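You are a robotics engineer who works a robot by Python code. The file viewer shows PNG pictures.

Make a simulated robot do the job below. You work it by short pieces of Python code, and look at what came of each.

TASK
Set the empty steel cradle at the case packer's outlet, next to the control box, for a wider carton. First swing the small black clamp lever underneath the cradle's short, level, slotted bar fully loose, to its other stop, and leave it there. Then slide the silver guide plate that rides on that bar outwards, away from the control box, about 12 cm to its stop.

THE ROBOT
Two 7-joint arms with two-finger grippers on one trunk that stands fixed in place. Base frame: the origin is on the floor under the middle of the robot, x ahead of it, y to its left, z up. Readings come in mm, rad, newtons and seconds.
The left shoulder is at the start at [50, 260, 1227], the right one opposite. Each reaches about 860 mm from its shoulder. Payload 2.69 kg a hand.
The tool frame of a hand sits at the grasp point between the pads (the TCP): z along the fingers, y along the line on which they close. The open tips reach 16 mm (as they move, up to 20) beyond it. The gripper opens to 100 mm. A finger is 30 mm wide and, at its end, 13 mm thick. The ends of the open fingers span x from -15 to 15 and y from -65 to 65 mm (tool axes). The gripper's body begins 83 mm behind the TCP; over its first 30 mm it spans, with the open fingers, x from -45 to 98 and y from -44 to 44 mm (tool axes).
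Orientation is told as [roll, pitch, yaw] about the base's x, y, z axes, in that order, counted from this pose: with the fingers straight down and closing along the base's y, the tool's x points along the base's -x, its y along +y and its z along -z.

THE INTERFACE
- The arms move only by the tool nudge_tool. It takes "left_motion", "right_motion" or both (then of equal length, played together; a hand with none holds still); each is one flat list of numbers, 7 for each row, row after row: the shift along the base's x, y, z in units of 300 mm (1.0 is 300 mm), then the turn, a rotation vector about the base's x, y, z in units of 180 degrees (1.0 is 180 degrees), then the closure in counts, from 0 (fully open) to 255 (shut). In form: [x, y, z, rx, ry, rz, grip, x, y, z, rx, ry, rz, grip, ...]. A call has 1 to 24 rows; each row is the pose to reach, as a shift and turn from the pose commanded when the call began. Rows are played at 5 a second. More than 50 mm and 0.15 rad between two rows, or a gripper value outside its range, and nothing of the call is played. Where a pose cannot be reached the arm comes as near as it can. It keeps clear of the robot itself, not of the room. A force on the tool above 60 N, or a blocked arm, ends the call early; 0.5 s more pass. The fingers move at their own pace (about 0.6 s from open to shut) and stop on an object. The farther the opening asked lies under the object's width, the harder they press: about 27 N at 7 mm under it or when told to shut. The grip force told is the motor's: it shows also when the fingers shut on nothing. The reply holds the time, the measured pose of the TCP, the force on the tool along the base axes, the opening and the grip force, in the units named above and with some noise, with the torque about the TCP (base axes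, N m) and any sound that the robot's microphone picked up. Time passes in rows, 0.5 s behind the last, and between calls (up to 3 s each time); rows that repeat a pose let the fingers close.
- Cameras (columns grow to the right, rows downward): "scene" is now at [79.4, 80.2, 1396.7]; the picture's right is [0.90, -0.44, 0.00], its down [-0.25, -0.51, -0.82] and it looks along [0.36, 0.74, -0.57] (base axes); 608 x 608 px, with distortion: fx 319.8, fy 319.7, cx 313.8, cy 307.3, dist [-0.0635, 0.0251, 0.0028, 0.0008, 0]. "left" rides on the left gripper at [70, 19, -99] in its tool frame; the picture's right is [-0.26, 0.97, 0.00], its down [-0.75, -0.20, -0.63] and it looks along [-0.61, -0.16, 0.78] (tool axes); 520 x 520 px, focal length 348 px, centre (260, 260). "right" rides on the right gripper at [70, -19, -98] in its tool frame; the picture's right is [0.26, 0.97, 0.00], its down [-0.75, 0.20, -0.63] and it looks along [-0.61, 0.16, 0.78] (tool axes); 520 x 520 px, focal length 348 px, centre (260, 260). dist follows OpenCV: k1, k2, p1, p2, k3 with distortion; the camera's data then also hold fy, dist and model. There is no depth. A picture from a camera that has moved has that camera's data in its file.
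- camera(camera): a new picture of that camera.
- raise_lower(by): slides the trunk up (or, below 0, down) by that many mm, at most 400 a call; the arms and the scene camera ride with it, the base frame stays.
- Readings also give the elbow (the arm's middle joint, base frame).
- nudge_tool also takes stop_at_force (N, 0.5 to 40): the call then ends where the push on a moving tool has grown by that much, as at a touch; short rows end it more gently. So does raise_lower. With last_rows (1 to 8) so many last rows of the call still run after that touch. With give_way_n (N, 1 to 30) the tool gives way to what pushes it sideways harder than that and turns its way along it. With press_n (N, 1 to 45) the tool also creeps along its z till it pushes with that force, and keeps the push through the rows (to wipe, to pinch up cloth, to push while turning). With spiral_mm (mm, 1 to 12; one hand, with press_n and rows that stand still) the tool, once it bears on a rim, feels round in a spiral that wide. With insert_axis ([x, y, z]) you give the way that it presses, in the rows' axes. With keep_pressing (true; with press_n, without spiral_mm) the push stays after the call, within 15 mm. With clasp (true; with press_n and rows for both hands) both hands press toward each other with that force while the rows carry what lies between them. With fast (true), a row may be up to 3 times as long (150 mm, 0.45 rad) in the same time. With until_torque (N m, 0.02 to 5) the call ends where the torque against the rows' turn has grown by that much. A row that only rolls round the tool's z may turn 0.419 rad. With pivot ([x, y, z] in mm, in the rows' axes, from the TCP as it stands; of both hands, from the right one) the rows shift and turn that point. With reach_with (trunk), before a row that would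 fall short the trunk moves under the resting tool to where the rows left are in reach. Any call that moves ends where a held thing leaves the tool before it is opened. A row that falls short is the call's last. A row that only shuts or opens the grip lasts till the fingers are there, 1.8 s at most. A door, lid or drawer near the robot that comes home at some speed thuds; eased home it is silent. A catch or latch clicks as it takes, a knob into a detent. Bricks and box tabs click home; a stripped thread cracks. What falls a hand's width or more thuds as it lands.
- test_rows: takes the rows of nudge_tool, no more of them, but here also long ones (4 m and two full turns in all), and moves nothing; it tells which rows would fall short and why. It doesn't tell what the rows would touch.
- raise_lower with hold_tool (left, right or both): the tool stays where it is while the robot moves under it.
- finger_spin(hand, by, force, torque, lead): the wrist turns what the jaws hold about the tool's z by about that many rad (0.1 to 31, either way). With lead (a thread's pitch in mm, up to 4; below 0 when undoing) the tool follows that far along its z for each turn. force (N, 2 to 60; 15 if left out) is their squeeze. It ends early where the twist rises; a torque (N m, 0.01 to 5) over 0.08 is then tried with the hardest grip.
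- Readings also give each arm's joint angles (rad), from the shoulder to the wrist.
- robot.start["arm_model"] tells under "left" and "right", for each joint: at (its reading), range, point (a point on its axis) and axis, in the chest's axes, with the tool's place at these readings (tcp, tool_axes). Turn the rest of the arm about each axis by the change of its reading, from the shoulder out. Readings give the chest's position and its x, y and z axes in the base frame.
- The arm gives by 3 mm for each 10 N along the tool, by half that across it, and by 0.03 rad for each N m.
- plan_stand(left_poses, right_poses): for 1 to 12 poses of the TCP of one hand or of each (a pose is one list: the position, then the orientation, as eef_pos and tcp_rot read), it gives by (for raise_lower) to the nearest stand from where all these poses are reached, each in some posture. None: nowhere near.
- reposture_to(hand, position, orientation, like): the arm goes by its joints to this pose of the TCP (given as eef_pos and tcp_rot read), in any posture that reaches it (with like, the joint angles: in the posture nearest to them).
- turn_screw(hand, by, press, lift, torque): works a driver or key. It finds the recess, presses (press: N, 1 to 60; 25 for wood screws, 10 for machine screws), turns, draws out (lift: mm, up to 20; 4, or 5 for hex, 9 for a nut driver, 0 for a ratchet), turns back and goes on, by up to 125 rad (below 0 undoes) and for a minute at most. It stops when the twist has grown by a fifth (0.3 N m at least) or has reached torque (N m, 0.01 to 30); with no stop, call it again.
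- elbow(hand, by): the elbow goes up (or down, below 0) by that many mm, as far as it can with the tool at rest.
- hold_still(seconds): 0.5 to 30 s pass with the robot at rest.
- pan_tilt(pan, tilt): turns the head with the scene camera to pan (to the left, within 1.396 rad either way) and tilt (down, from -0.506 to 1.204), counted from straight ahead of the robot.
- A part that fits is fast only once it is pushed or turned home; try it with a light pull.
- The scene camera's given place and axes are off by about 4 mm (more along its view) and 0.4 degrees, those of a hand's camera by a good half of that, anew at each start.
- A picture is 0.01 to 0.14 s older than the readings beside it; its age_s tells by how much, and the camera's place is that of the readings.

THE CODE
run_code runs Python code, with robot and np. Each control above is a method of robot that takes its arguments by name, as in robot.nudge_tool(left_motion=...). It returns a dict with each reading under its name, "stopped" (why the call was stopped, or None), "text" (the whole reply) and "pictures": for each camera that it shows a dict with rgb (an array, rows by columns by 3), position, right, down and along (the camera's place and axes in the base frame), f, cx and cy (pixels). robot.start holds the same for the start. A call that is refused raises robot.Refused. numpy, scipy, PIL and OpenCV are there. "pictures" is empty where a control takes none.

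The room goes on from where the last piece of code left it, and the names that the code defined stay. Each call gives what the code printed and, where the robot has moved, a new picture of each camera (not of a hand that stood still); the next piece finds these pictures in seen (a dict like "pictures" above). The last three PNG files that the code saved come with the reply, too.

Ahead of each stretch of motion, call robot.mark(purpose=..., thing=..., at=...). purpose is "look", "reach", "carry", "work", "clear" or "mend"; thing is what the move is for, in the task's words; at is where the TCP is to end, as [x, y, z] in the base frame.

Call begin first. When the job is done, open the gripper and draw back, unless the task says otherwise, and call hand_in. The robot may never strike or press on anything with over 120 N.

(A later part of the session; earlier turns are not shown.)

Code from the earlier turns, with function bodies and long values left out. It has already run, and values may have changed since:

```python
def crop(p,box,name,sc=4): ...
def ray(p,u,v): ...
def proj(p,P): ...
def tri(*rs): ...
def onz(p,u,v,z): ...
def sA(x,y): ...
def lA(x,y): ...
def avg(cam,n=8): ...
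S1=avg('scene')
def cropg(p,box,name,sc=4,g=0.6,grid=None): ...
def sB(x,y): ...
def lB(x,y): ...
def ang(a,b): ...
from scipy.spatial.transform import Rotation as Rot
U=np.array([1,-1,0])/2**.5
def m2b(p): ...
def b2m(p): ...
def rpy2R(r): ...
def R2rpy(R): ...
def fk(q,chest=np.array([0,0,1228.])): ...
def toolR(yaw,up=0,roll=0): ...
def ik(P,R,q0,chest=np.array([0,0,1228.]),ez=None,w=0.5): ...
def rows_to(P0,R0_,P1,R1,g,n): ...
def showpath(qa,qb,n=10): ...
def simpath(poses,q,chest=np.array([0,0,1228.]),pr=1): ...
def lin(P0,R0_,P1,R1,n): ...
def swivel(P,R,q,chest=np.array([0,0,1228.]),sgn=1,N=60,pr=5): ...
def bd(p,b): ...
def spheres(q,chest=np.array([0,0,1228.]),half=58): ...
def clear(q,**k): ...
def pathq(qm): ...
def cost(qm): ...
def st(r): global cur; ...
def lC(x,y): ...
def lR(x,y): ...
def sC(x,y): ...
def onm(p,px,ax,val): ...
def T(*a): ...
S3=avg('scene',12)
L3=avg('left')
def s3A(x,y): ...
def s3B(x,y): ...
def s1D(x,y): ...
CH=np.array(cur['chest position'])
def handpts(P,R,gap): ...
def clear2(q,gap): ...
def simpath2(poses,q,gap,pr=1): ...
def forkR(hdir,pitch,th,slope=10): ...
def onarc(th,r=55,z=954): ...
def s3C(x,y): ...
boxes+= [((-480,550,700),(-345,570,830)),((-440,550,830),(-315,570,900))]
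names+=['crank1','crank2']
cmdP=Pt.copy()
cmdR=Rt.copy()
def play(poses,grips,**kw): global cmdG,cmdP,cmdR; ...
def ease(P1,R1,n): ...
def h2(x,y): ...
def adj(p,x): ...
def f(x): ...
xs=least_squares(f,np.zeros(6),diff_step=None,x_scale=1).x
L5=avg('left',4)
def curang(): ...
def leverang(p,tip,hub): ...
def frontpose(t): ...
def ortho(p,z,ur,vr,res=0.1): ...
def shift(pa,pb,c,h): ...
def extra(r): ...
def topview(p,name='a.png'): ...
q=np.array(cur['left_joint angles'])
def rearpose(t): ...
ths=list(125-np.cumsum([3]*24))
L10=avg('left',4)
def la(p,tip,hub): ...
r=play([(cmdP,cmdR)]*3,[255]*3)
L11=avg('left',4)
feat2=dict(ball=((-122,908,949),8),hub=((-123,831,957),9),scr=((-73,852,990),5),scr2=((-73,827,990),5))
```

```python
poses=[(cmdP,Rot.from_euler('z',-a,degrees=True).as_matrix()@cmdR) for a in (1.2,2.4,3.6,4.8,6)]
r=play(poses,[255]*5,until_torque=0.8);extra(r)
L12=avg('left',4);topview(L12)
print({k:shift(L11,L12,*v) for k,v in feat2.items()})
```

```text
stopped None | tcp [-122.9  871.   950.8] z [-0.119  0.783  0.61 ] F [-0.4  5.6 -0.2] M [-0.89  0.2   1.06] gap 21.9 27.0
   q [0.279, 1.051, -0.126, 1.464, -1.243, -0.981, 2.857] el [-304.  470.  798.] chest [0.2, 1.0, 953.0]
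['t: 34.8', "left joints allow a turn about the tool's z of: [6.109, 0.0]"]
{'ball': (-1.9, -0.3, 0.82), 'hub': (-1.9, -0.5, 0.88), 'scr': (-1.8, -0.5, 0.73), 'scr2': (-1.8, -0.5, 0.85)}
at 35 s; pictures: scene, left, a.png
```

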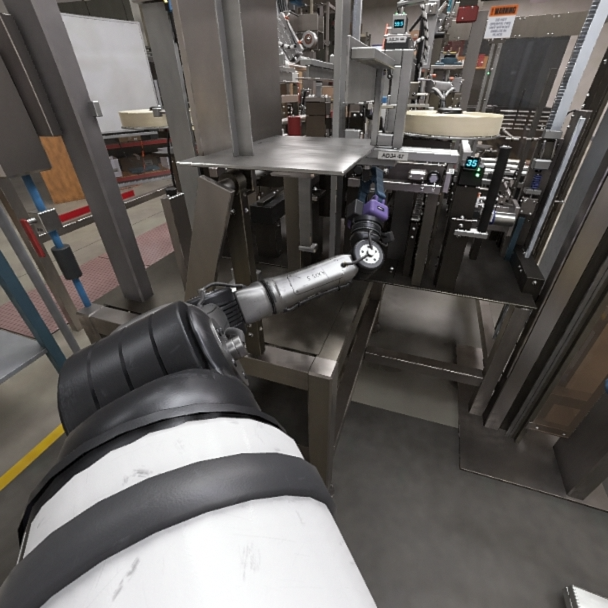

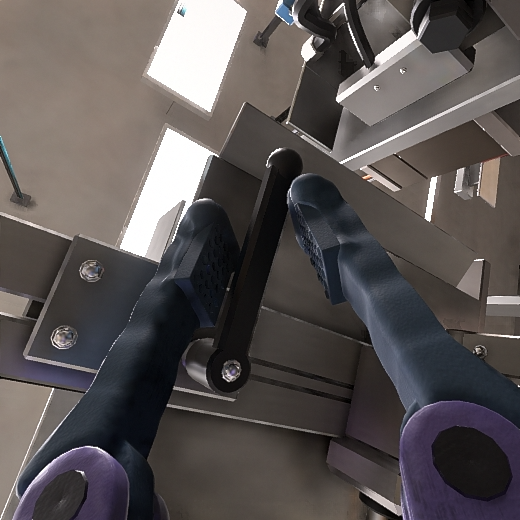

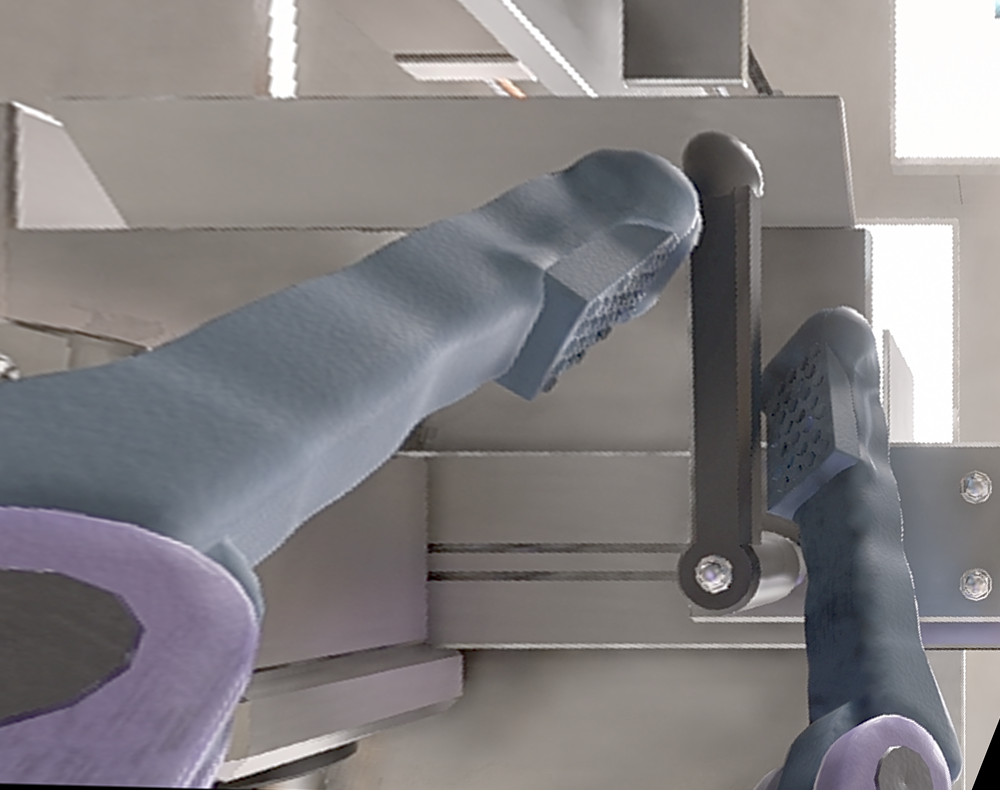

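```python
S5=avg('scene')
cropg(S5,(335,30,455,180),'a.png',7,0.7)
def s3D(x,y): return (320+x/6-.5,30+y/6-.5)
def l3D(x,y): return (290+x/4-.5,130+y/4-.5)
L3a=adj(L3,xs)
print('post top outer',T(ray(S3,*s3D(478,126)),ray(L3a,*l3D(195,700)),ray(S1,*sB(540,155))))
for nm,x in dict(postR=(150,450),postL=(215,440),rear=(118,440),innerR=(328,350),innerL=(377,350),topwin=(247,620),botwin=(190,225)).items(): print(nm,onm(L3a,l3D(*x),1,826).round(1))
print('rear',onm(L3a,l3D(118,440),0,-86))
for nm,x in dict(postR=(445,400),postL=(390,400),innerR=(285,400),innerL=(250,400),topwin=(390,212),botwin=(320,630)).items(): print(nm,onm(S3,s3D(*x),1,826).round(1))
print('plate near',[onm(S3,s3D(*x),1,619).round() for x in [(57,40),(52,443),(214,178)]])
```

```text
post top outer (array([ -85.5,  828.5, 1188.8]), [0.3, 0.1, 0.2])
postR [ -85.   826.  1099.3]
postL [-101.8  826.  1104.6]
rear [ -77.6  826.  1092.7]
innerR [-134.   826.  1093.3]
innerL [-147.1  826.  1099.3]
topwin [-103.2  826.  1165.8]
botwin [-103.5  826.  1046.7]
rear [ -86.     848.556 1109.895]
postR [ -85.7  826.  1119.5]
postL [-102.8  826.  1119.2]
innerR [-136.1  826.  1118.9]
innerL [-147.4  826.  1118.8]
topwin [-108.4  826.  1168.3]
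botwin [-118.6  826.  1052.6]
plate near [array([-152.,  619., 1187.]), array([-152.,  619., 1111.]), array([-116.,  619., 1162.])]
at 35 s; pictures: a.png
```

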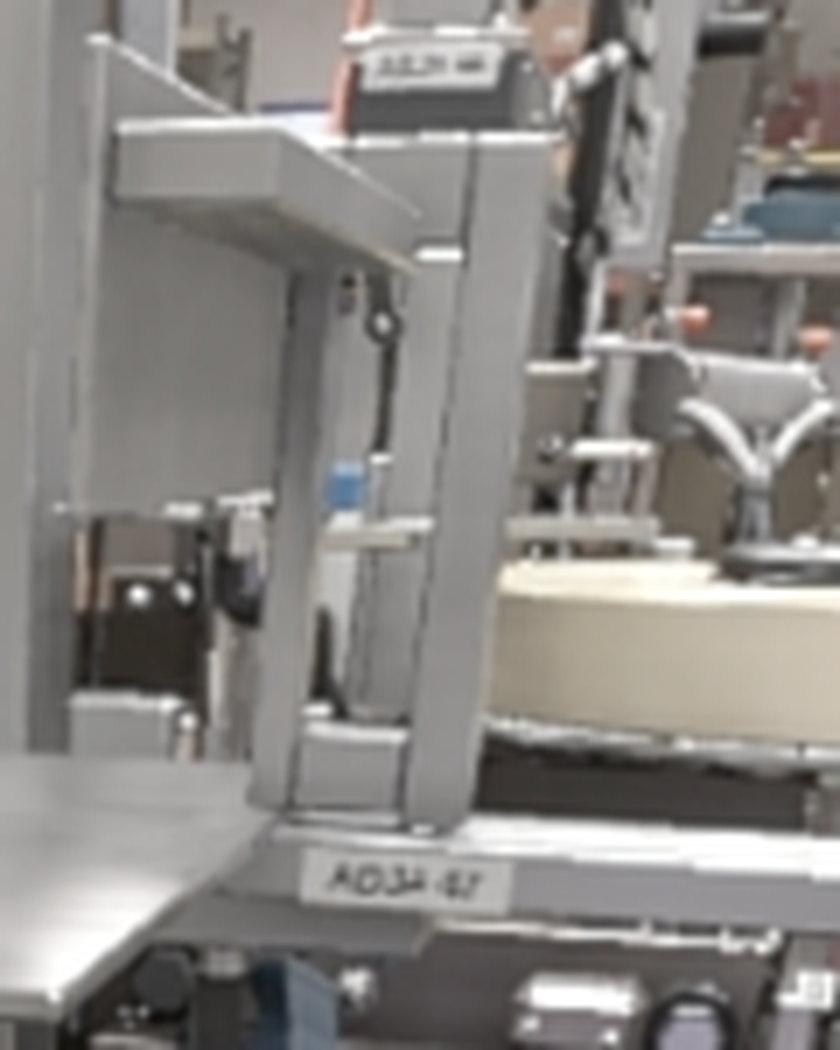

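```python
from scipy.interpolate import CubicSpline
from scipy.spatial.transform import RotationSpline
boxes=boxes[:11]+[((-127,617,1110),(-118,830,1189)),((-120,617,1160),(-87,830,1176))];names=names[:11]+['guide','rib']
boxes[2]=((-152,814,992),(-66,862,1008))
def spline(keys,n):
    ts=[0]
    for a,b in zip(keys,keys[1:]): ts.append(ts[-1]+np.linalg.norm(a[0]-b[0])+100*Rot.from_matrix(a[1]@b[1].T).magnitude())
    ts=np.array(ts)/ts[-1];cs=CubicSpline(ts,[k[0] for k in keys],bc_type='natural');rs=RotationSpline(ts,Rot.from_matrix([k[1] for k in keys]))
    A=[0.6*(1-np.cos(np.pi*i/n))/2+0.4*i/n for i in range(1,n+1)]
    return [(cs(a),rs(a).as_matrix()) for a in A]
Rq=toolR(110-45,8);Pq=m2b([-67,834,1095]);Ppre=Pq-55*Rq[:,2]
def slerp(Ra,Rb,a): return Rot.from_rotvec(Rot.from_matrix(Rb@Ra.T).as_rotvec()*a).as_matrix()@Ra
keys=[(cmdP,cmdR),(m2b([-118,850,908]),slerp(cmdR,Rq,.1)),(m2b([-72,785,915]),slerp(cmdR,Rq,.45)),(m2b([-42,748,1000]),slerp(cmdR,Rq,.8)),(Ppre,Rq)]
path=spline(keys,21)
print(names);q=simpath2(path,np.array(cur['left_joint angles']),48,2)
q=simpath2(lin(Ppre,Rq,Pq,Rq,2),q,34,1)
q=simpath2(lin(Pq,Rq,Pq+100*U,Rq,4),q,18,2)
for P,R in path[:8]:
    H=handpts(P,R,50);print(b2m(P).round(),H[:,2].max().round())
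```

```text
['plate', 'bar', 'carriage', 'block', 'post', 'column', 'frame', 'machine', 'righthand', 'crank1', 'crank2', 'guide', 'rib']
2 [ 0.22  1.06 -0.13  1.47 -1.29 -1.01  2.91] 0.0 wr [-103.  706.  805.] el [-311.  462.  796.] [ 44.  31.  15.  87.  78.  23. 130.  97. 365.  28.  16. 136. 185.]
4 [ 0.15  1.05 -0.12  1.52 -1.26 -1.05  2.84] 0.0 wr [-100.  689.  788.] el [-317.  453.  791.] [ 67.  55.  39.  95.  81.  27. 117. 111. 360.  31.  23. 158. 207.]
6 [ 0.09  1.05 -0.11  1.63 -1.16 -1.1   2.63] 0.0 wr [-86. 660. 785.] el [-325.  446.  788.] [ 84.  69.  53. 109.  92.  38. 115. 135. 336.  36.  29. 173. 221.]
8 [ 0.08  1.06 -0.12  1.8  -0.99 -1.18  2.29] 0.0 wr [-61. 622. 808.] el [-328.  446.  791.] [ 92.  65.  50. 122. 112.  55. 132. 168. 285.  42.  35. 176. 219.]
10 [ 0.16  1.07 -0.16  1.95 -0.81 -1.32  1.9 ] 0.0 wr [-31. 586. 849.] el [-319.  456.  796.] [ 86.  51.  49. 133. 134.  64. 158. 202. 228.  43.  34. 169. 205.]
12 [ 0.32  1.05 -0.22  2.04 -0.66 -1.45  1.56] 0.0 wr [ -7. 563. 898.] el [-298.  472.  800.] [ 57.  38.  53. 147. 152.  63. 158. 218. 187.  36.  30. 144. 183.]
14 [ 0.51  1.03 -0.27  2.06 -0.57 -1.55  1.29] 0.0 wr [  9. 555. 947.] el [-273.  490.  808.] [ 30.  31.  50. 155. 164.  54. 157. 222. 170.  39.  21. 108. 151.]
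16 [ 0.67  1.   -0.3   2.01 -0.5  -1.59  1.1 ] 0.0 wr [ 16. 562. 990.] el [-251.  506.  821.] [ 30.  18.  44. 156. 169.  46. 163. 213. 171.  49.  24.  74. 116.]
18 [ 0.81  0.98 -0.33  1.94 -0.46 -1.6   0.97] 0.0 wr [  19.  576. 1025.] el [-233.  517.  836.] [ 23.  22.  50. 153. 177.  45. 173. 199. 180.  62.  33.  47.  85.]
20 [ 0.91  0.96 -0.36  1.88 -0.43 -1.6   0.87] 0.0 wr [  21.  588. 1050.] el [-220.  525.  847.] [ 10.  40.  64. 155. 185.  48. 182. 188. 190.  74.  43.  31.  63.]
21 [ 0.94  0.96 -0.36  1.85 -0.43 -1.6   0.84] 0.0 wr [  21.  592. 1059.] el [-215.  528.  852.] [  5.  47.  70. 157. 188.  50. 186. 184. 193.  78.  47.  28.  55.]
1 [ 0.96  0.97 -0.35  1.77 -0.41 -1.52  0.85] 0.0 wr [  12.  618. 1063.] el [-217.  529.  856.] [ -2.  46.  71. 155. 188.  48. 190. 160. 220.  77.  45.  25.  51.]
2 [ 0.99  0.97 -0.35  1.68 -0.4  -1.44  0.86] 0.0 wr [   2.  643. 1066.] el [-217.  530.  861.] [ -8.  43.  57. 148. 173.  47. 195. 135. 247.  79.  45.  19.  48.]
2 [ 1.08  0.84 -0.44  1.6  -0.49 -1.46  0.86] 0.0 wr [  52.  643. 1066.] el [-170.  537.  862.] [ 25.  43.  75. 200. 213.  82. 194. 138. 225. 123.  90.  74.  65.]
4 [ 1.16  0.72 -0.51  1.49 -0.58 -1.47  0.88] 0.0 wr [ 102.  643. 1066.] el [-126.  539.  867.] [ 53.  44. 102. 223. 230. 123. 199. 138. 204. 168. 134. 124. 105.]
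[-122.  869.  944.] 988.0
[-122.  864.  933.] 977.0
[-121.  859.  922.] 965.0
[-119.  852.  910.] 954.0
[-114.  843.  902.] 945.0
[-107.  831.  897.] 940.0
[-97. 817. 898.] 939.0
[-86. 802. 903.] 943.0
at 35 s; pictures: none, as the robot has not moved
```

```python
for hd,pit,zz in [(110,20,1090),(110,28,1090),(115,22,1090),(105,28,1095)]:
    Rq=toolR(hd-45,pit);Pq=m2b([-67,834,zz]);Ppre=Pq-55*m2b([np.cos(np.radians(hd)),np.sin(np.radians(hd)),0.15])
    keys=[(cmdP,cmdR),(m2b([-118,850,908]),slerp(cmdR,Rq,.1)),(m2b([-72,785,915]),slerp(cmdR,Rq,.5)),(m2b([-42,750,1000]),slerp(cmdR,Rq,.85)),(Ppre,Rq)]
    path=spline(keys,21)+lin(Ppre,Rq,Pq,Rq,2)+lin(Pq,Rq,Pq+100*U,Rq,4)
    q=np.array(cur['left_joint angles']);C=[];E=[];Q=[]
    for P,R in path:
        q,e=ik(P,R,q,CH,w=2);C.append(clear2(q,40));E.append(e);Q.append(q)
    print(hd,pit,np.min(C[1:],0).round(),np.argmin(C,0),round(max(E),1),np.max(Q,0).round(2),np.min(Q,0).round(2))
```

```text
110 20 [ 14.  12.  18.  88.  78.  23. 108.  99. 178.  29.  17.  15.  49.] [22 16  0  0  0  0  5  0 14  0  0 22 22] 0.0 [ 1.04  1.06 -0.13  2.   -0.62 -0.99  2.94] [ 0.1   0.73 -0.48  1.45 -1.3  -1.48  0.95]
110 28 [ 26.  14.  18.  88.  78.  23. 104.  99. 188.  29.  17.  16.  47.] [22 16  0  0  0  0  5  0 14  0  0 22 22] 0.0 [ 0.99  1.06 -0.14  1.96 -0.78 -1.    2.94] [ 0.12  0.73 -0.46  1.45 -1.31 -1.4   1.05]
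115 22 [ 30.  10.  18.  88.  79.  24. 108.  99. 176.  29.  17.  15.  49.] [22 16  0  0  0  0  5  0 14  0  0 22 22] 0.0 [ 1.06  1.06 -0.13  1.96 -0.74 -1.    2.94] [ 0.12  0.68 -0.48  1.43 -1.3  -1.5   0.93]
105 28 [ 17.  18.  18.  88.  78.  23. 104.  98. 193.  29.  13.  16.  43.] [22 16  0  0  0  0  5  0 14  0 20 22 22] 0.0 [ 0.97  1.06 -0.14  1.99 -0.69 -1.    2.94] [ 0.1   0.78 -0.45  1.45 -1.31 -1.36  1.1 ]
at 35 s; pictures: none, as the robot has not moved
```

```python
Rq=toolR(65,27);Pq=m2b([-67,834,1090]);Ppre=Pq-55*m2b([np.cos(np.radians(110)),np.sin(np.radians(110)),0.2])
print('tool axes',b2m(cmdR[:,0]),b2m(cmdR[:,1]),b2m(cmdR[:,2]),b2m(cmdP))
lev=[(np.array([-126+r*np.cos(np.radians(86)),831+r*np.sin(np.radians(86)),961-r*.16]),6) for r in np.linspace(0,75,16)]+[(np.array([-126,831,z]),9) for z in range(962,995,5)]
def fingclear(P,R,gap):
    best=1e9
    for c,rad in lev:
        t=R.T@(m2b(c)-P)
        for b in [((-15,gap/2,-80),(15,gap/2+18,18)),((-15,-gap/2-18,-80),(15,-gap/2,18))]: best=min(best,bd(t,b)-rad)
    return round(best,1)
k1=cmdP-42*cmdR[:,2]+18*cmdR[:,0]
keys=[(cmdP,cmdR),(k1,slerp(cmdR,Rq,.15)),(m2b([-80,790,905]),slerp(cmdR,Rq,.5)),(m2b([-40,738,995]),slerp(cmdR,Rq,.87)),(Ppre,Rq)]
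path=spline(keys,21)
print(fingclear(cmdP,cmdR,36),[fingclear(P,R,36) for P,R in path[:12]])
q=simpath2(path,np.array(cur['left_joint angles']),36,2)
print(max(Rot.from_matrix(a[1]@b[1].T).magnitude() for a,b in zip(path,path[1:])),max(np.linalg.norm(a[0]-b[0]) for a,b in zip(path,path[1:])))
```

```text
tool axes [ 0.762  0.47  -0.446] [-0.641  0.448 -0.623] [-0.093  0.76   0.643] [-122.307  871.73   952.   ]
-1.5 [np.float64(1.0), np.float64(3.9), np.float64(7.4), np.float64(14.7), np.float64(25.3), np.float64(34.4), np.float64(40.8), np.float64(45.0), np.float64(51.0), np.float64(58.2), np.float64(65.9), np.float64(71.4)]
2 [ 0.25  1.05 -0.14  1.47 -1.29 -1.01  2.88] 0.0 wr [-96. 706. 809.] el [-305.  464.  795.] [ 43.  30.  14.  93.  84.  25. 130. 100. 361.  32.  18. 136. 185.]
4 [ 0.22  1.03 -0.15  1.51 -1.28 -1.05  2.76] 0.0 wr [-85. 691. 795.] el [-305.  459.  787.] [ 63.  49.  33. 102.  94.  34. 120. 114. 350.  37.  28. 154. 202.]
6 [ 0.17  1.01 -0.16  1.6  -1.23 -1.12  2.55] 0.0 wr [-70. 666. 786.] el [-309.  451.  780.] [ 83.  65.  49. 114. 106.  45. 112. 137. 330.  43.  38. 171. 217.]
8 [ 0.13  1.   -0.16  1.72 -1.15 -1.21  2.24] 0.0 wr [-52. 633. 790.] el [-312.  446.  776.] [ 95.  71.  55. 124. 117.  58. 115. 170. 294.  49.  46. 181. 224.]
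10 [ 0.15  1.   -0.18  1.86 -1.07 -1.32  1.91] 0.0 wr [-29. 599. 812.] el [-309.  447.  775.] [ 88.  64.  58. 133. 134.  70. 130. 204. 247.  54.  51. 175. 215.]
12 [ 0.24  0.98 -0.22  1.96 -1.   -1.4   1.6 ] 0.0 wr [ -4. 574. 848.] el [-294.  458.  775.] [ 60.  55.  64. 152. 157.  75. 144. 224. 203.  51.  53. 148. 191.]
14 [ 0.38  0.96 -0.26  2.   -0.94 -1.44  1.35] 0.0 wr [ 13. 565. 889.] el [-274.  472.  780.] [ 39.  42.  58. 163. 170.  71. 140. 231. 177.  50.  46. 113. 155.]
16 [ 0.5   0.96 -0.27  1.97 -0.88 -1.43  1.2 ] 0.0 wr [ 18. 574. 927.] el [-259.  487.  792.] [ 37.  26.  50. 163. 177.  61. 143. 221. 179.  52.  38.  81. 119.]
18 [ 0.6   0.97 -0.28  1.92 -0.82 -1.39  1.11] 0.0 wr [ 17. 590. 957.] el [-249.  498.  804.] [ 36.  22.  51. 159. 182.  54. 150. 204. 194.  54.  33.  56.  89.]
20 [ 0.68  0.97 -0.28  1.87 -0.79 -1.36  1.06] 0.0 wr [ 15. 605. 978.] el [-242.  505.  814.] [ 42.  33.  62. 160. 185.  51. 156. 189. 208.  58.  32.  41.  66.]
21 [ 0.7   0.97 -0.29  1.85 -0.78 -1.35  1.04] 0.0 wr [ 14. 611. 986.] el [-239.  508.  818.] [ 44.  35.  68. 161. 182.  50. 159. 184. 213.  59.  33.  37.  59.]
0.10122812884711131 21.733997547532226
at 35 s; pictures: none, as the robot has not moved
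```

```python
robot.mark(purpose='clear',thing='small black clamp lever under the slotted bar',at=[float(x) for x in cmdP])
r=play([(cmdP,cmdR)],[166])
if r['left_finger_gap']>32:
    robot.mark(purpose='reach',thing='silver guide plate (its upright on the slotted bar)',at=[float(x) for x in Pq])
    path=spline(keys,17)
    r=play(path,[166]*len(path));extra(r)
L13=avg('left',6);S6=avg('scene')
cropg(L13,(0,0,520,520),'a.png',2,0.8);cropg(S6,(300,30,480,260),'b.png',5,0.6)
```

```text
stopped None | tcp [-122.2  868.9  952.9] z [-0.1    0.766  0.635] F [ 0.4 -0.1  0. ] M [ 0.    0.   -0.02] gap 34.7 0.1
   q [0.272, 1.058, -0.133, 1.454, -1.288, -0.983, 2.929] el [-306.  467.  801.] chest [-0.2, 0.6, 953.0]
stopped None | tcp [ -48.6  780.8 1080.3] z [-0.318  0.833  0.452] F [-0.6  0.9  0. ] M [-0.04 -0.02  0.04] gap 34.7 0.1
   q [0.707, 0.948, -0.281, 1.845, -0.798, -1.353, 1.021] el [-235.  507.  816.] chest [-0.2, 0.6, 953.0]
['t: 39.7', "left joints allow a turn about the tool's z of: [4.363, -4.712]"]
at 40 s; pictures: scene, left, a.png, b.png
```

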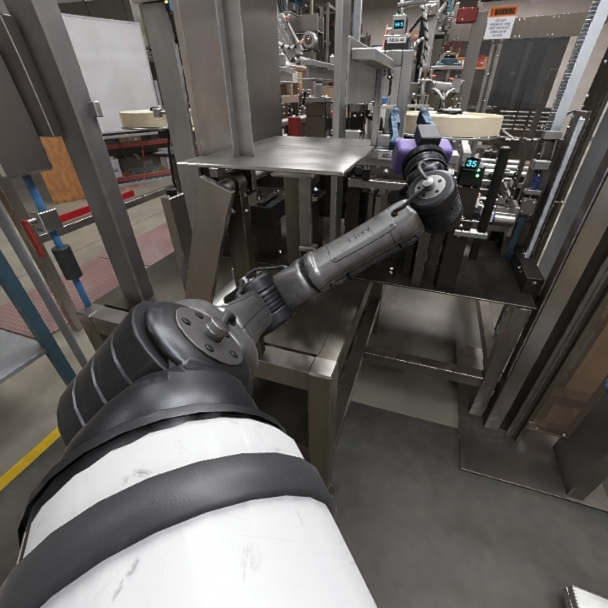

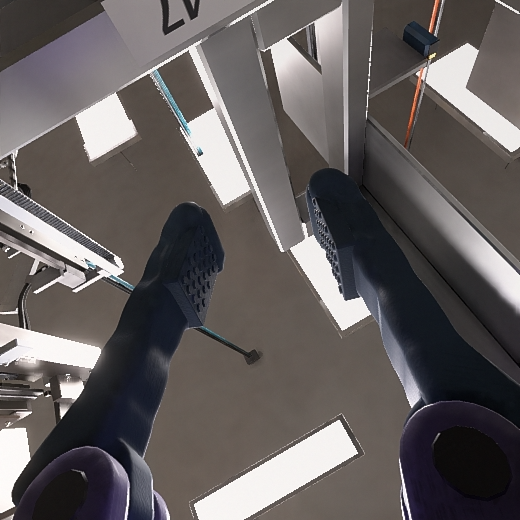

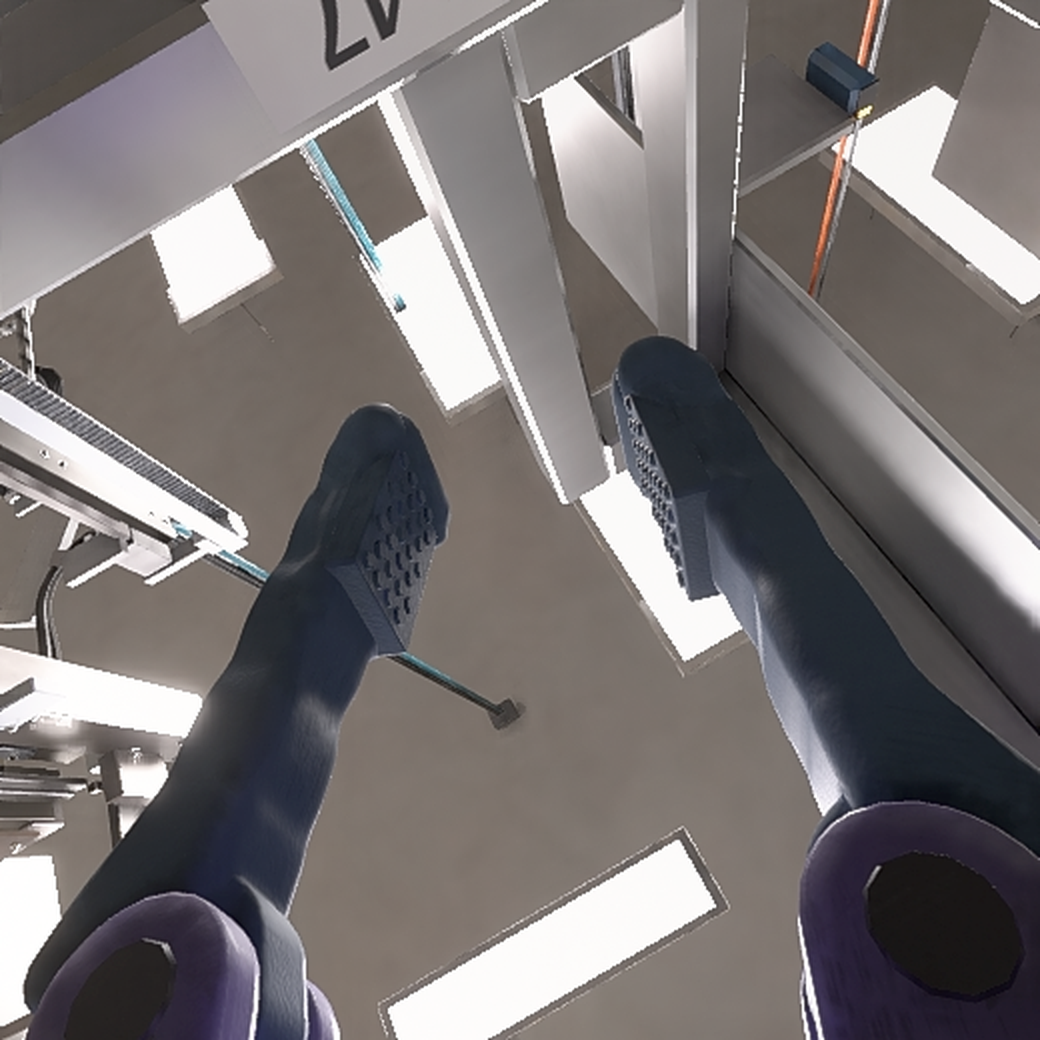

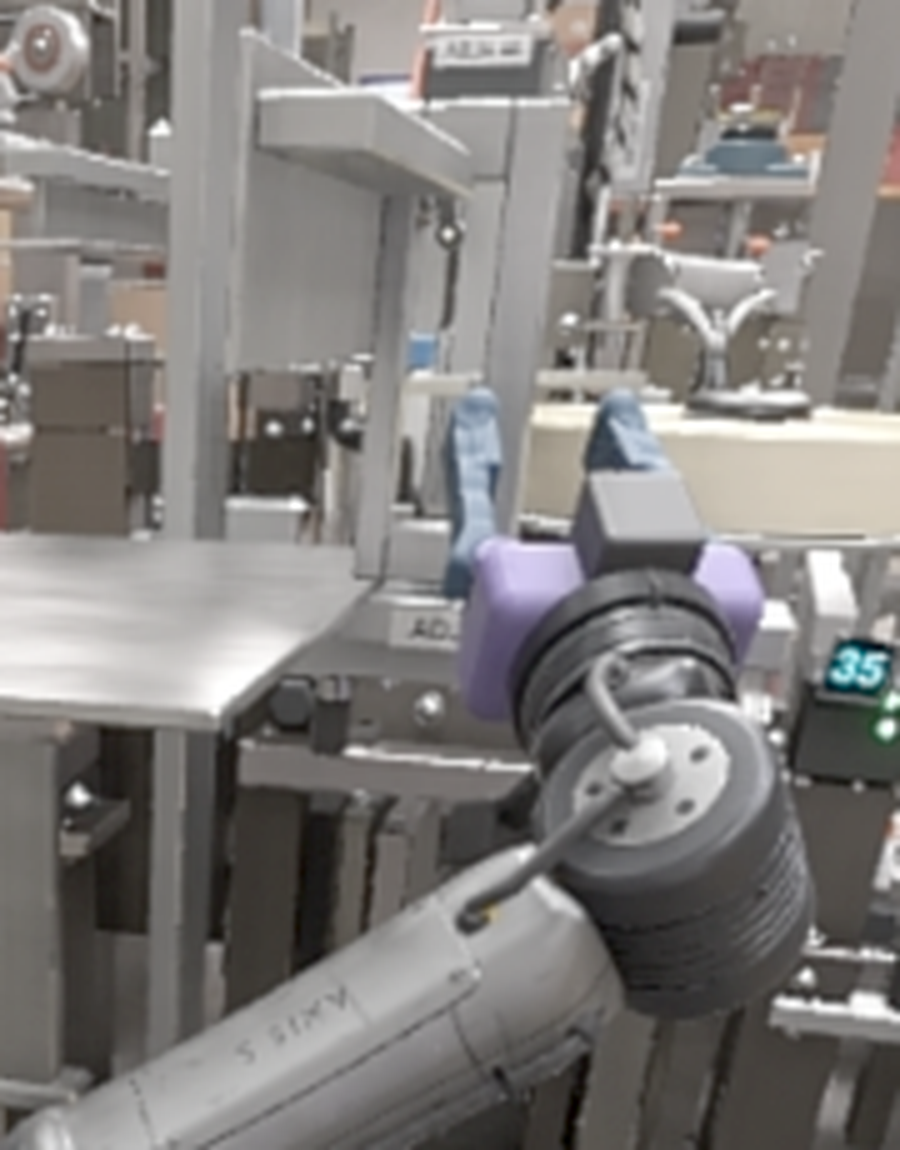

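```python
A=adj(L13,xs)
print('cam',b2m(A['position']))
print('top',T(ray(A,*h2(566,503)),ray(S6,300+568/5-.5,30+104/5-.5)),onm(A,h2(566,503),2,1189))
print('bar top edge',onm(A,h2(300,143),2,1027))
for vv in (824,827,830):
    print(vv,[onm(A,h2(*x),1,vv).round(1) for x in [(400,92),(475,280),(566,503),(515,100),(560,300),(690,100),(694,300)]])
print('rear',[onm(A,h2(*x),0,-58).round(1) for x in [(378,100),(428,215),(500,380)]])
```

```text
cam [-47.013 723.523 972.485]
top (array([ -62.2,  829.8, 1189. ]), [0.6, 0.6]) [ -62.834  829.729 1189.   ]
bar top edge [ -46.612  813.904 1027.   ]
824 [array([ -62.7,  824. , 1034. ]), array([ -62.3,  824. , 1072.6]), array([ -62. ,  824. , 1177.3]), array([ -79.1,  824. , 1044.2]), array([ -77.8,  824. , 1089.9]), array([-110.6,  824. , 1061.3]), array([-111. ,  824. , 1114.9])]
827 [array([ -63.2,  827. , 1035.8]), array([ -62.8,  827. , 1075.6]), array([ -62.4,  827. , 1183.4]), array([ -80. ,  827. , 1046.3]), array([ -78.7,  827. , 1093.5]), array([-112.4,  827. , 1064. ]), array([-112.9,  827. , 1119.2])]
830 [array([ -63.6,  830. , 1037.7]), array([ -63.2,  830. , 1078.6]), array([ -62.9,  830. , 1189.6]), array([ -81. ,  830. , 1048.4]), array([ -79.6,  830. , 1097. ]), array([-114.3,  830. , 1066.6]), array([-114.8,  830. , 1123.4])]
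rear [array([ -58. ,  813.3, 1026.9]), array([ -58. ,  814.6, 1046.7]), array([ -58. ,  817.3, 1094.8])]
at 40 s; pictures: none, as the robot has not moved
```

```python
Rq=toolR(62,27);Pq=m2b([-69,832,1091])
robot.mark(purpose='reach',thing='silver guide plate (its upright on the slotted bar)',at=[float(x) for x in Pq])
p1=cmdP+m2b([-8,10,2])
poses=[(p1,slerp(cmdR,Rq,.3))]+lin(p1,slerp(cmdR,Rq,.3),Pq,Rq,5)
r=play(poses,[166]*6,stop_at_force=8)
if r['stopped'] is None:
    r=play([(cmdP,cmdR)],[255])
extra(r)
L14=avg('left',4);cropg(L14,(0,0,520,520),'a.png',2,0.8)
```

```text
stopped None | tcp [ -70.   830.6 1092.5] z [-0.275  0.848  0.454] F [-0.2  0.2 -0.4] M [-0.01  0.03 -0.03] gap 34.7 0.1
   q [0.74, 1.0, -0.253, 1.698, -0.73, -1.178, 1.107] el [-243.  511.  832.] chest [-0.3, 0.5, 951.7]
stopped None | tcp [ -70.7  830.3 1092.5] z [-0.261  0.852  0.453] F [-0.8  2.3  0.4] M [ 0.03 -0.11 -0.16] gap 20.9 26.9
   q [0.735, 1.005, -0.246, 1.702, -0.721, -1.169, 1.115] el [-246.  512.  831.] chest [-0.2, 0.6, 951.7]
['t: 43.1', "left joints allow a turn about the tool's z of: [4.363, -4.887]"]
at 43 s; pictures: scene, left, a.png
```

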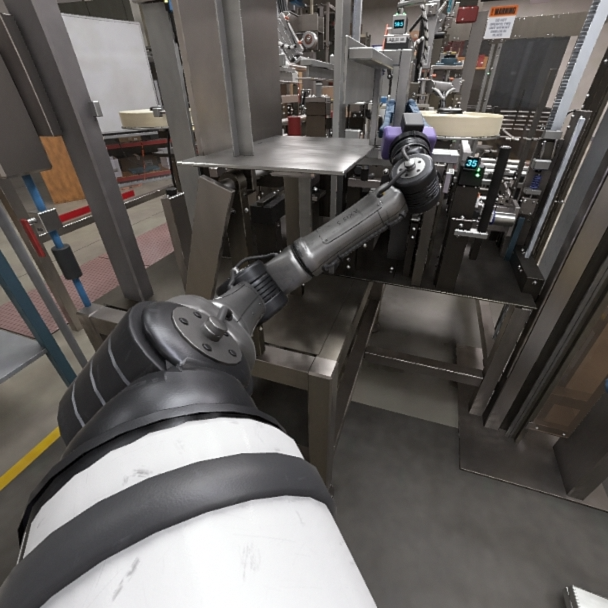

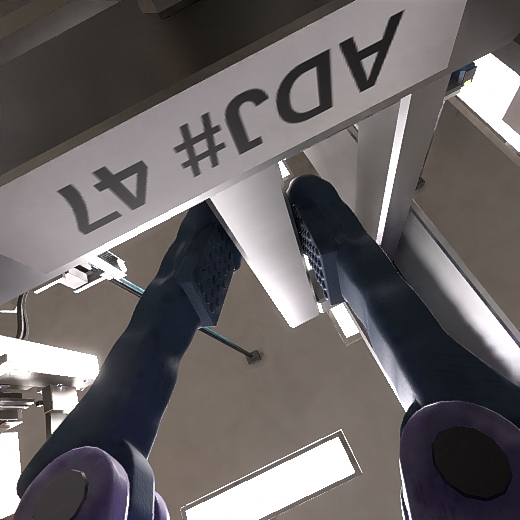

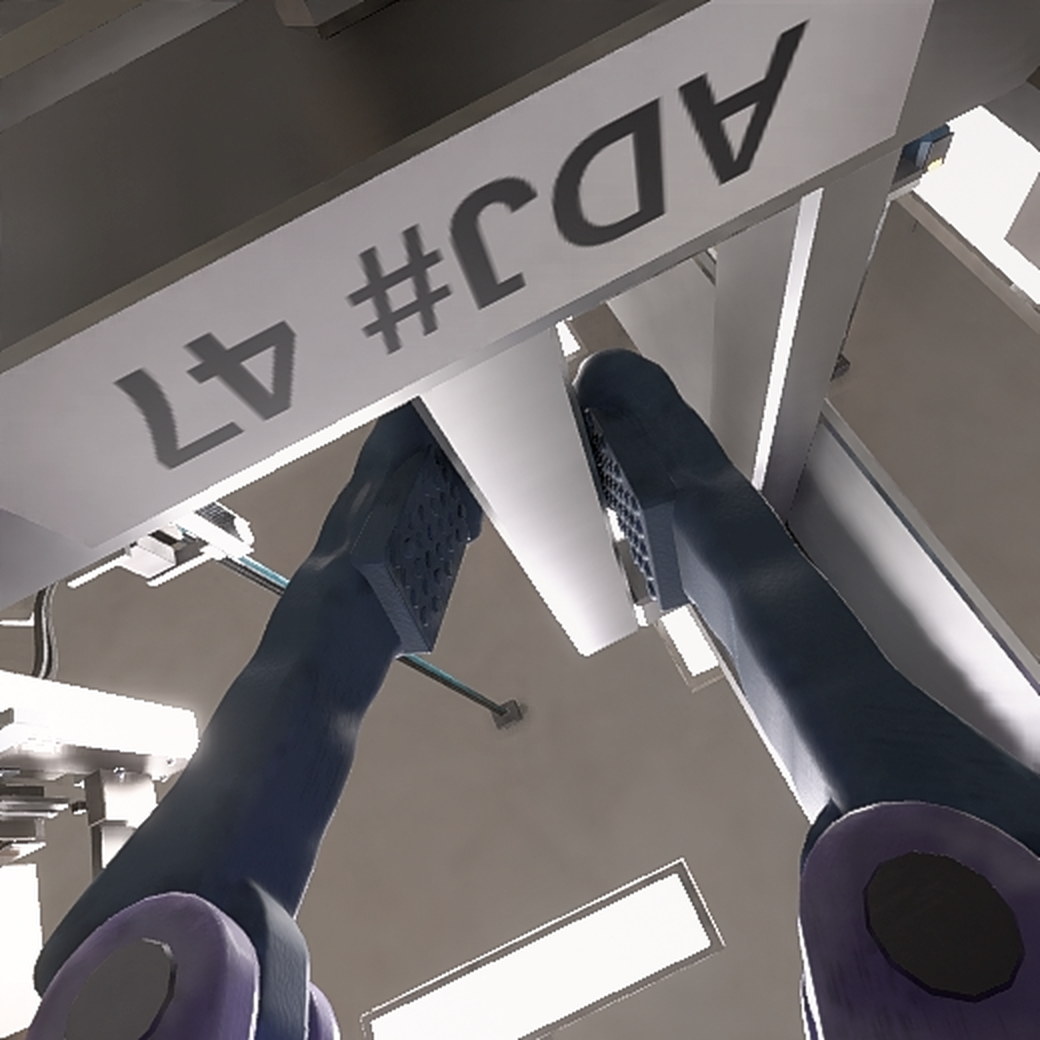

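```python
ds=np.cumsum([5]*17+[3]*7)
robot.mark(purpose='work',thing='silver guide plate',at=[float(x) for x in cmdP+96*U])
r=play([(cmdP+d*U,cmdR) for d in ds],[255]*24,stop_at_force=15);extra(r)
L15=avg('left',4);S7=avg('scene')
cropg(L15,(0,0,520,520),'a.png',2,0.7);cropg(S7,(320,30,500,260),'b.png',5,0.6)
```

```text
stopped stopped in row 24 (left hand): the force on the tool changed by as much as was asked; the commanded pose now lies on the row's line, as far along as the tool got | tcp [  28.4  831.6 1092.2] z [-0.274  0.851  0.448] F [-4.8 -0.4  0.3] M [ 0.09 -0.28 -0.23] gap 20.9 26.7
   q [0.967, 0.745, -0.424, 1.527, -0.895, -1.206, 1.075] el [-150.  524.  828.] chest [-0.5, 0.9, 951.3]
['t: 48.8', "left joints allow a turn about the tool's z of: [4.538, -2.269]", "stopped in row 24 (left hand): the force on the tool changed by as much as was asked; the commanded pose now lies on the row's line, as far along as the tool got"]
at 49 s; pictures: scene, left, a.png, b.png
```

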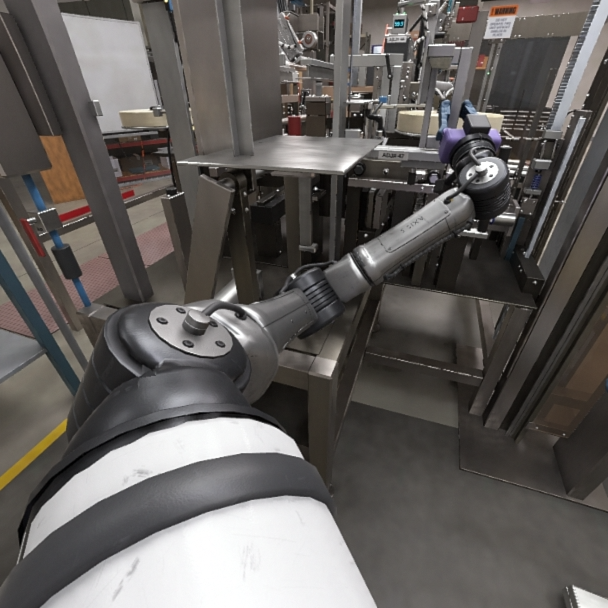

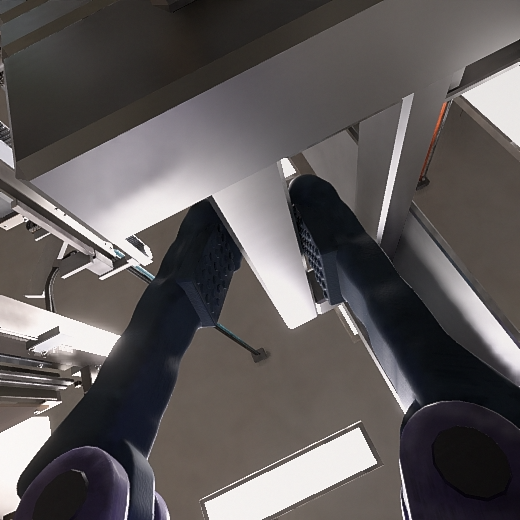

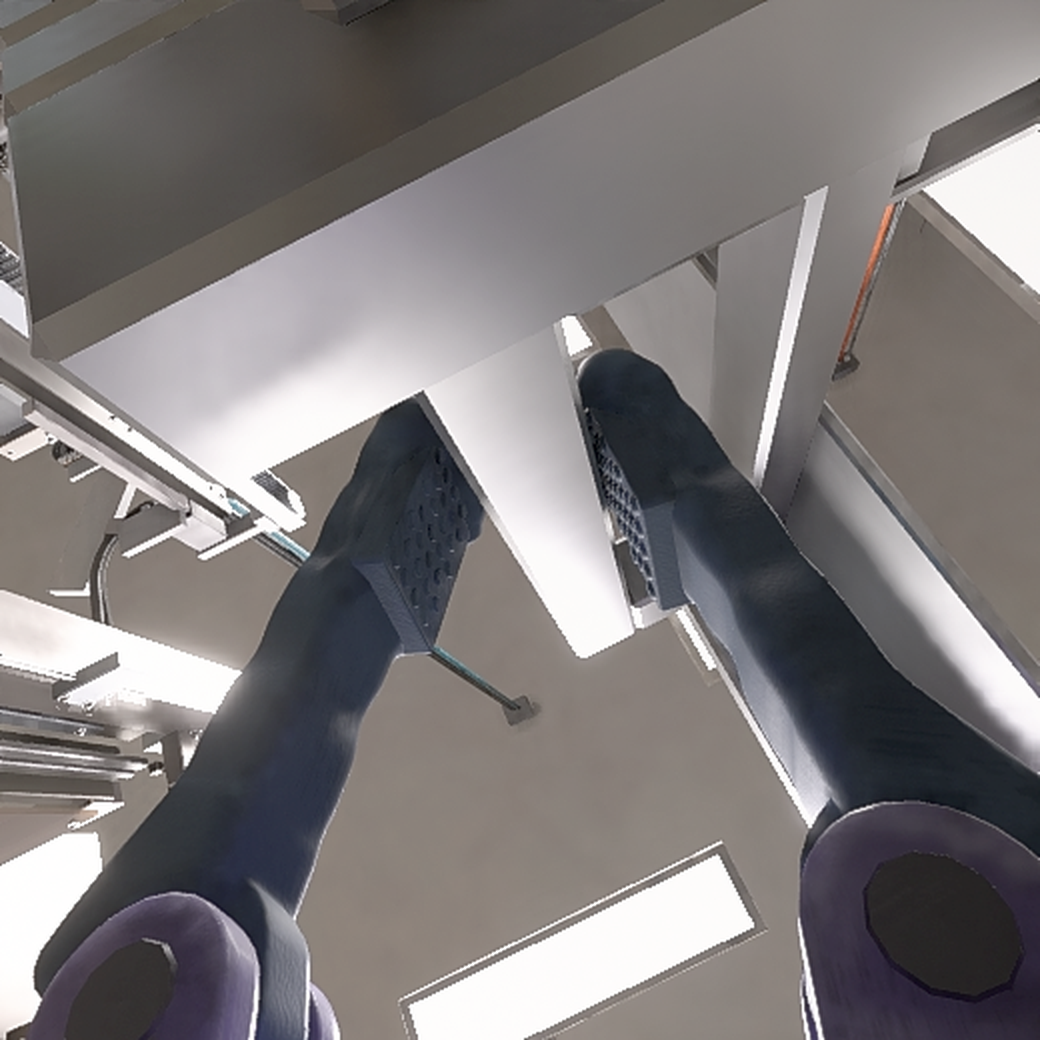

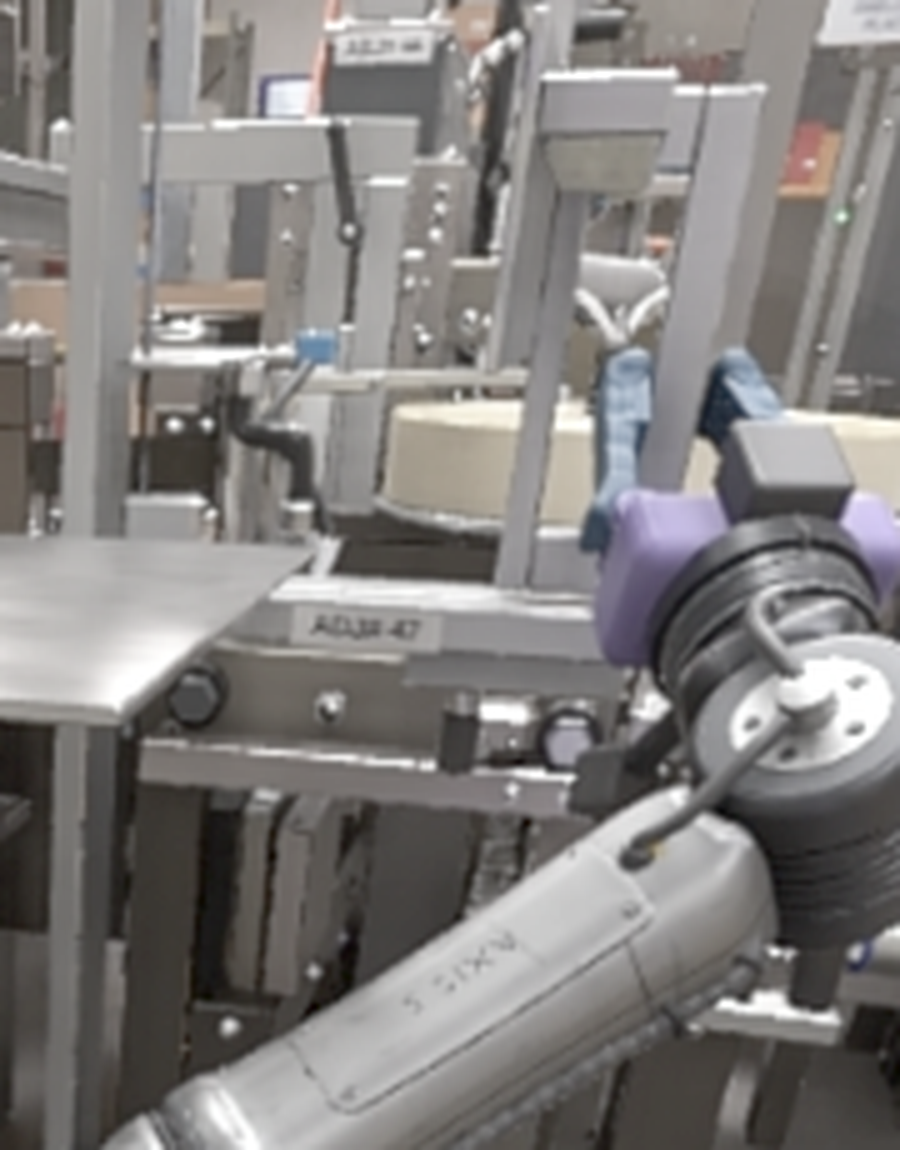

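```python
back=-m2b([np.cos(np.radians(105)),np.sin(np.radians(105)),0.15])
Pe=m2b([95,700,1045])
keys=[(cmdP,cmdR),(cmdP+25*back,cmdR),(cmdP+55*back,cmdR),(Pe,cmdR)]
path=spline(keys,9)
simpath2(path,np.array(cur['left_joint angles']),36,3)
robot.mark(purpose='clear',thing='silver guide plate',at=[float(x) for x in Pe])
r=play([(cmdP,cmdR)],[168])
if r['left_finger_gap']>30:
    r=play(path,[168]*9);extra(r)
S8=avg('scene',12);L16=avg('left',4)
cropg(S8,(320,30,500,230),'a.png',5,0.6);cropg(S8,(385,150,455,200),'b.png',14,0.5)
```

```text
3 [ 0.91  0.73 -0.43  1.67 -0.9  -1.31  1.01] 0.0 wr [ 96. 614. 994.] el [-151.  520.  813.] [ 91.  49. 100. 243. 239. 107. 150. 178. 183. 141. 112. 123. 106.]
6 [ 0.86  0.67 -0.49  1.81 -0.98 -1.45  0.95] 0.0 wr [125. 557. 974.] el [-136.  510.  793.] [123.  64. 129. 274. 254. 126. 135. 235. 124. 158. 132. 154. 141.]
9 [ 0.84  0.6  -0.55  1.83 -1.07 -1.52  0.93] 0.0 wr [151. 526. 953.] el [-117.  500.  779.] [153.  91. 162. 300. 269. 147. 126. 267.  91. 178. 155. 184. 175.]
stopped None | tcp [  28.6  831.7 1092.2] z [-0.274  0.85   0.449] F [ 0.  -0.6  0. ] M [ 0.01 -0.01  0.01] gap 34.3 0.1
   q [0.967, 0.744, -0.424, 1.525, -0.899, -1.208, 1.079] el [-151.  522.  827.] chest [-0.3, 0.5, 951.3]
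stopped None | tcp [  97.2  696.3 1043.6] z [-0.265  0.849  0.457] F [-0.1  0.5  0.2] M [ 0.04 -0.01 -0.01] gap 34.3 0.1
   q [0.84, 0.588, -0.552, 1.834, -1.079, -1.513, 0.918] el [-117.  497.  775.] chest [0.8, 0.7, 951.4]
['t: 51.9', "left joints allow a turn about the tool's z of: [4.363, -2.269]"]
at 52 s; pictures: scene, left, a.png, b.png
```

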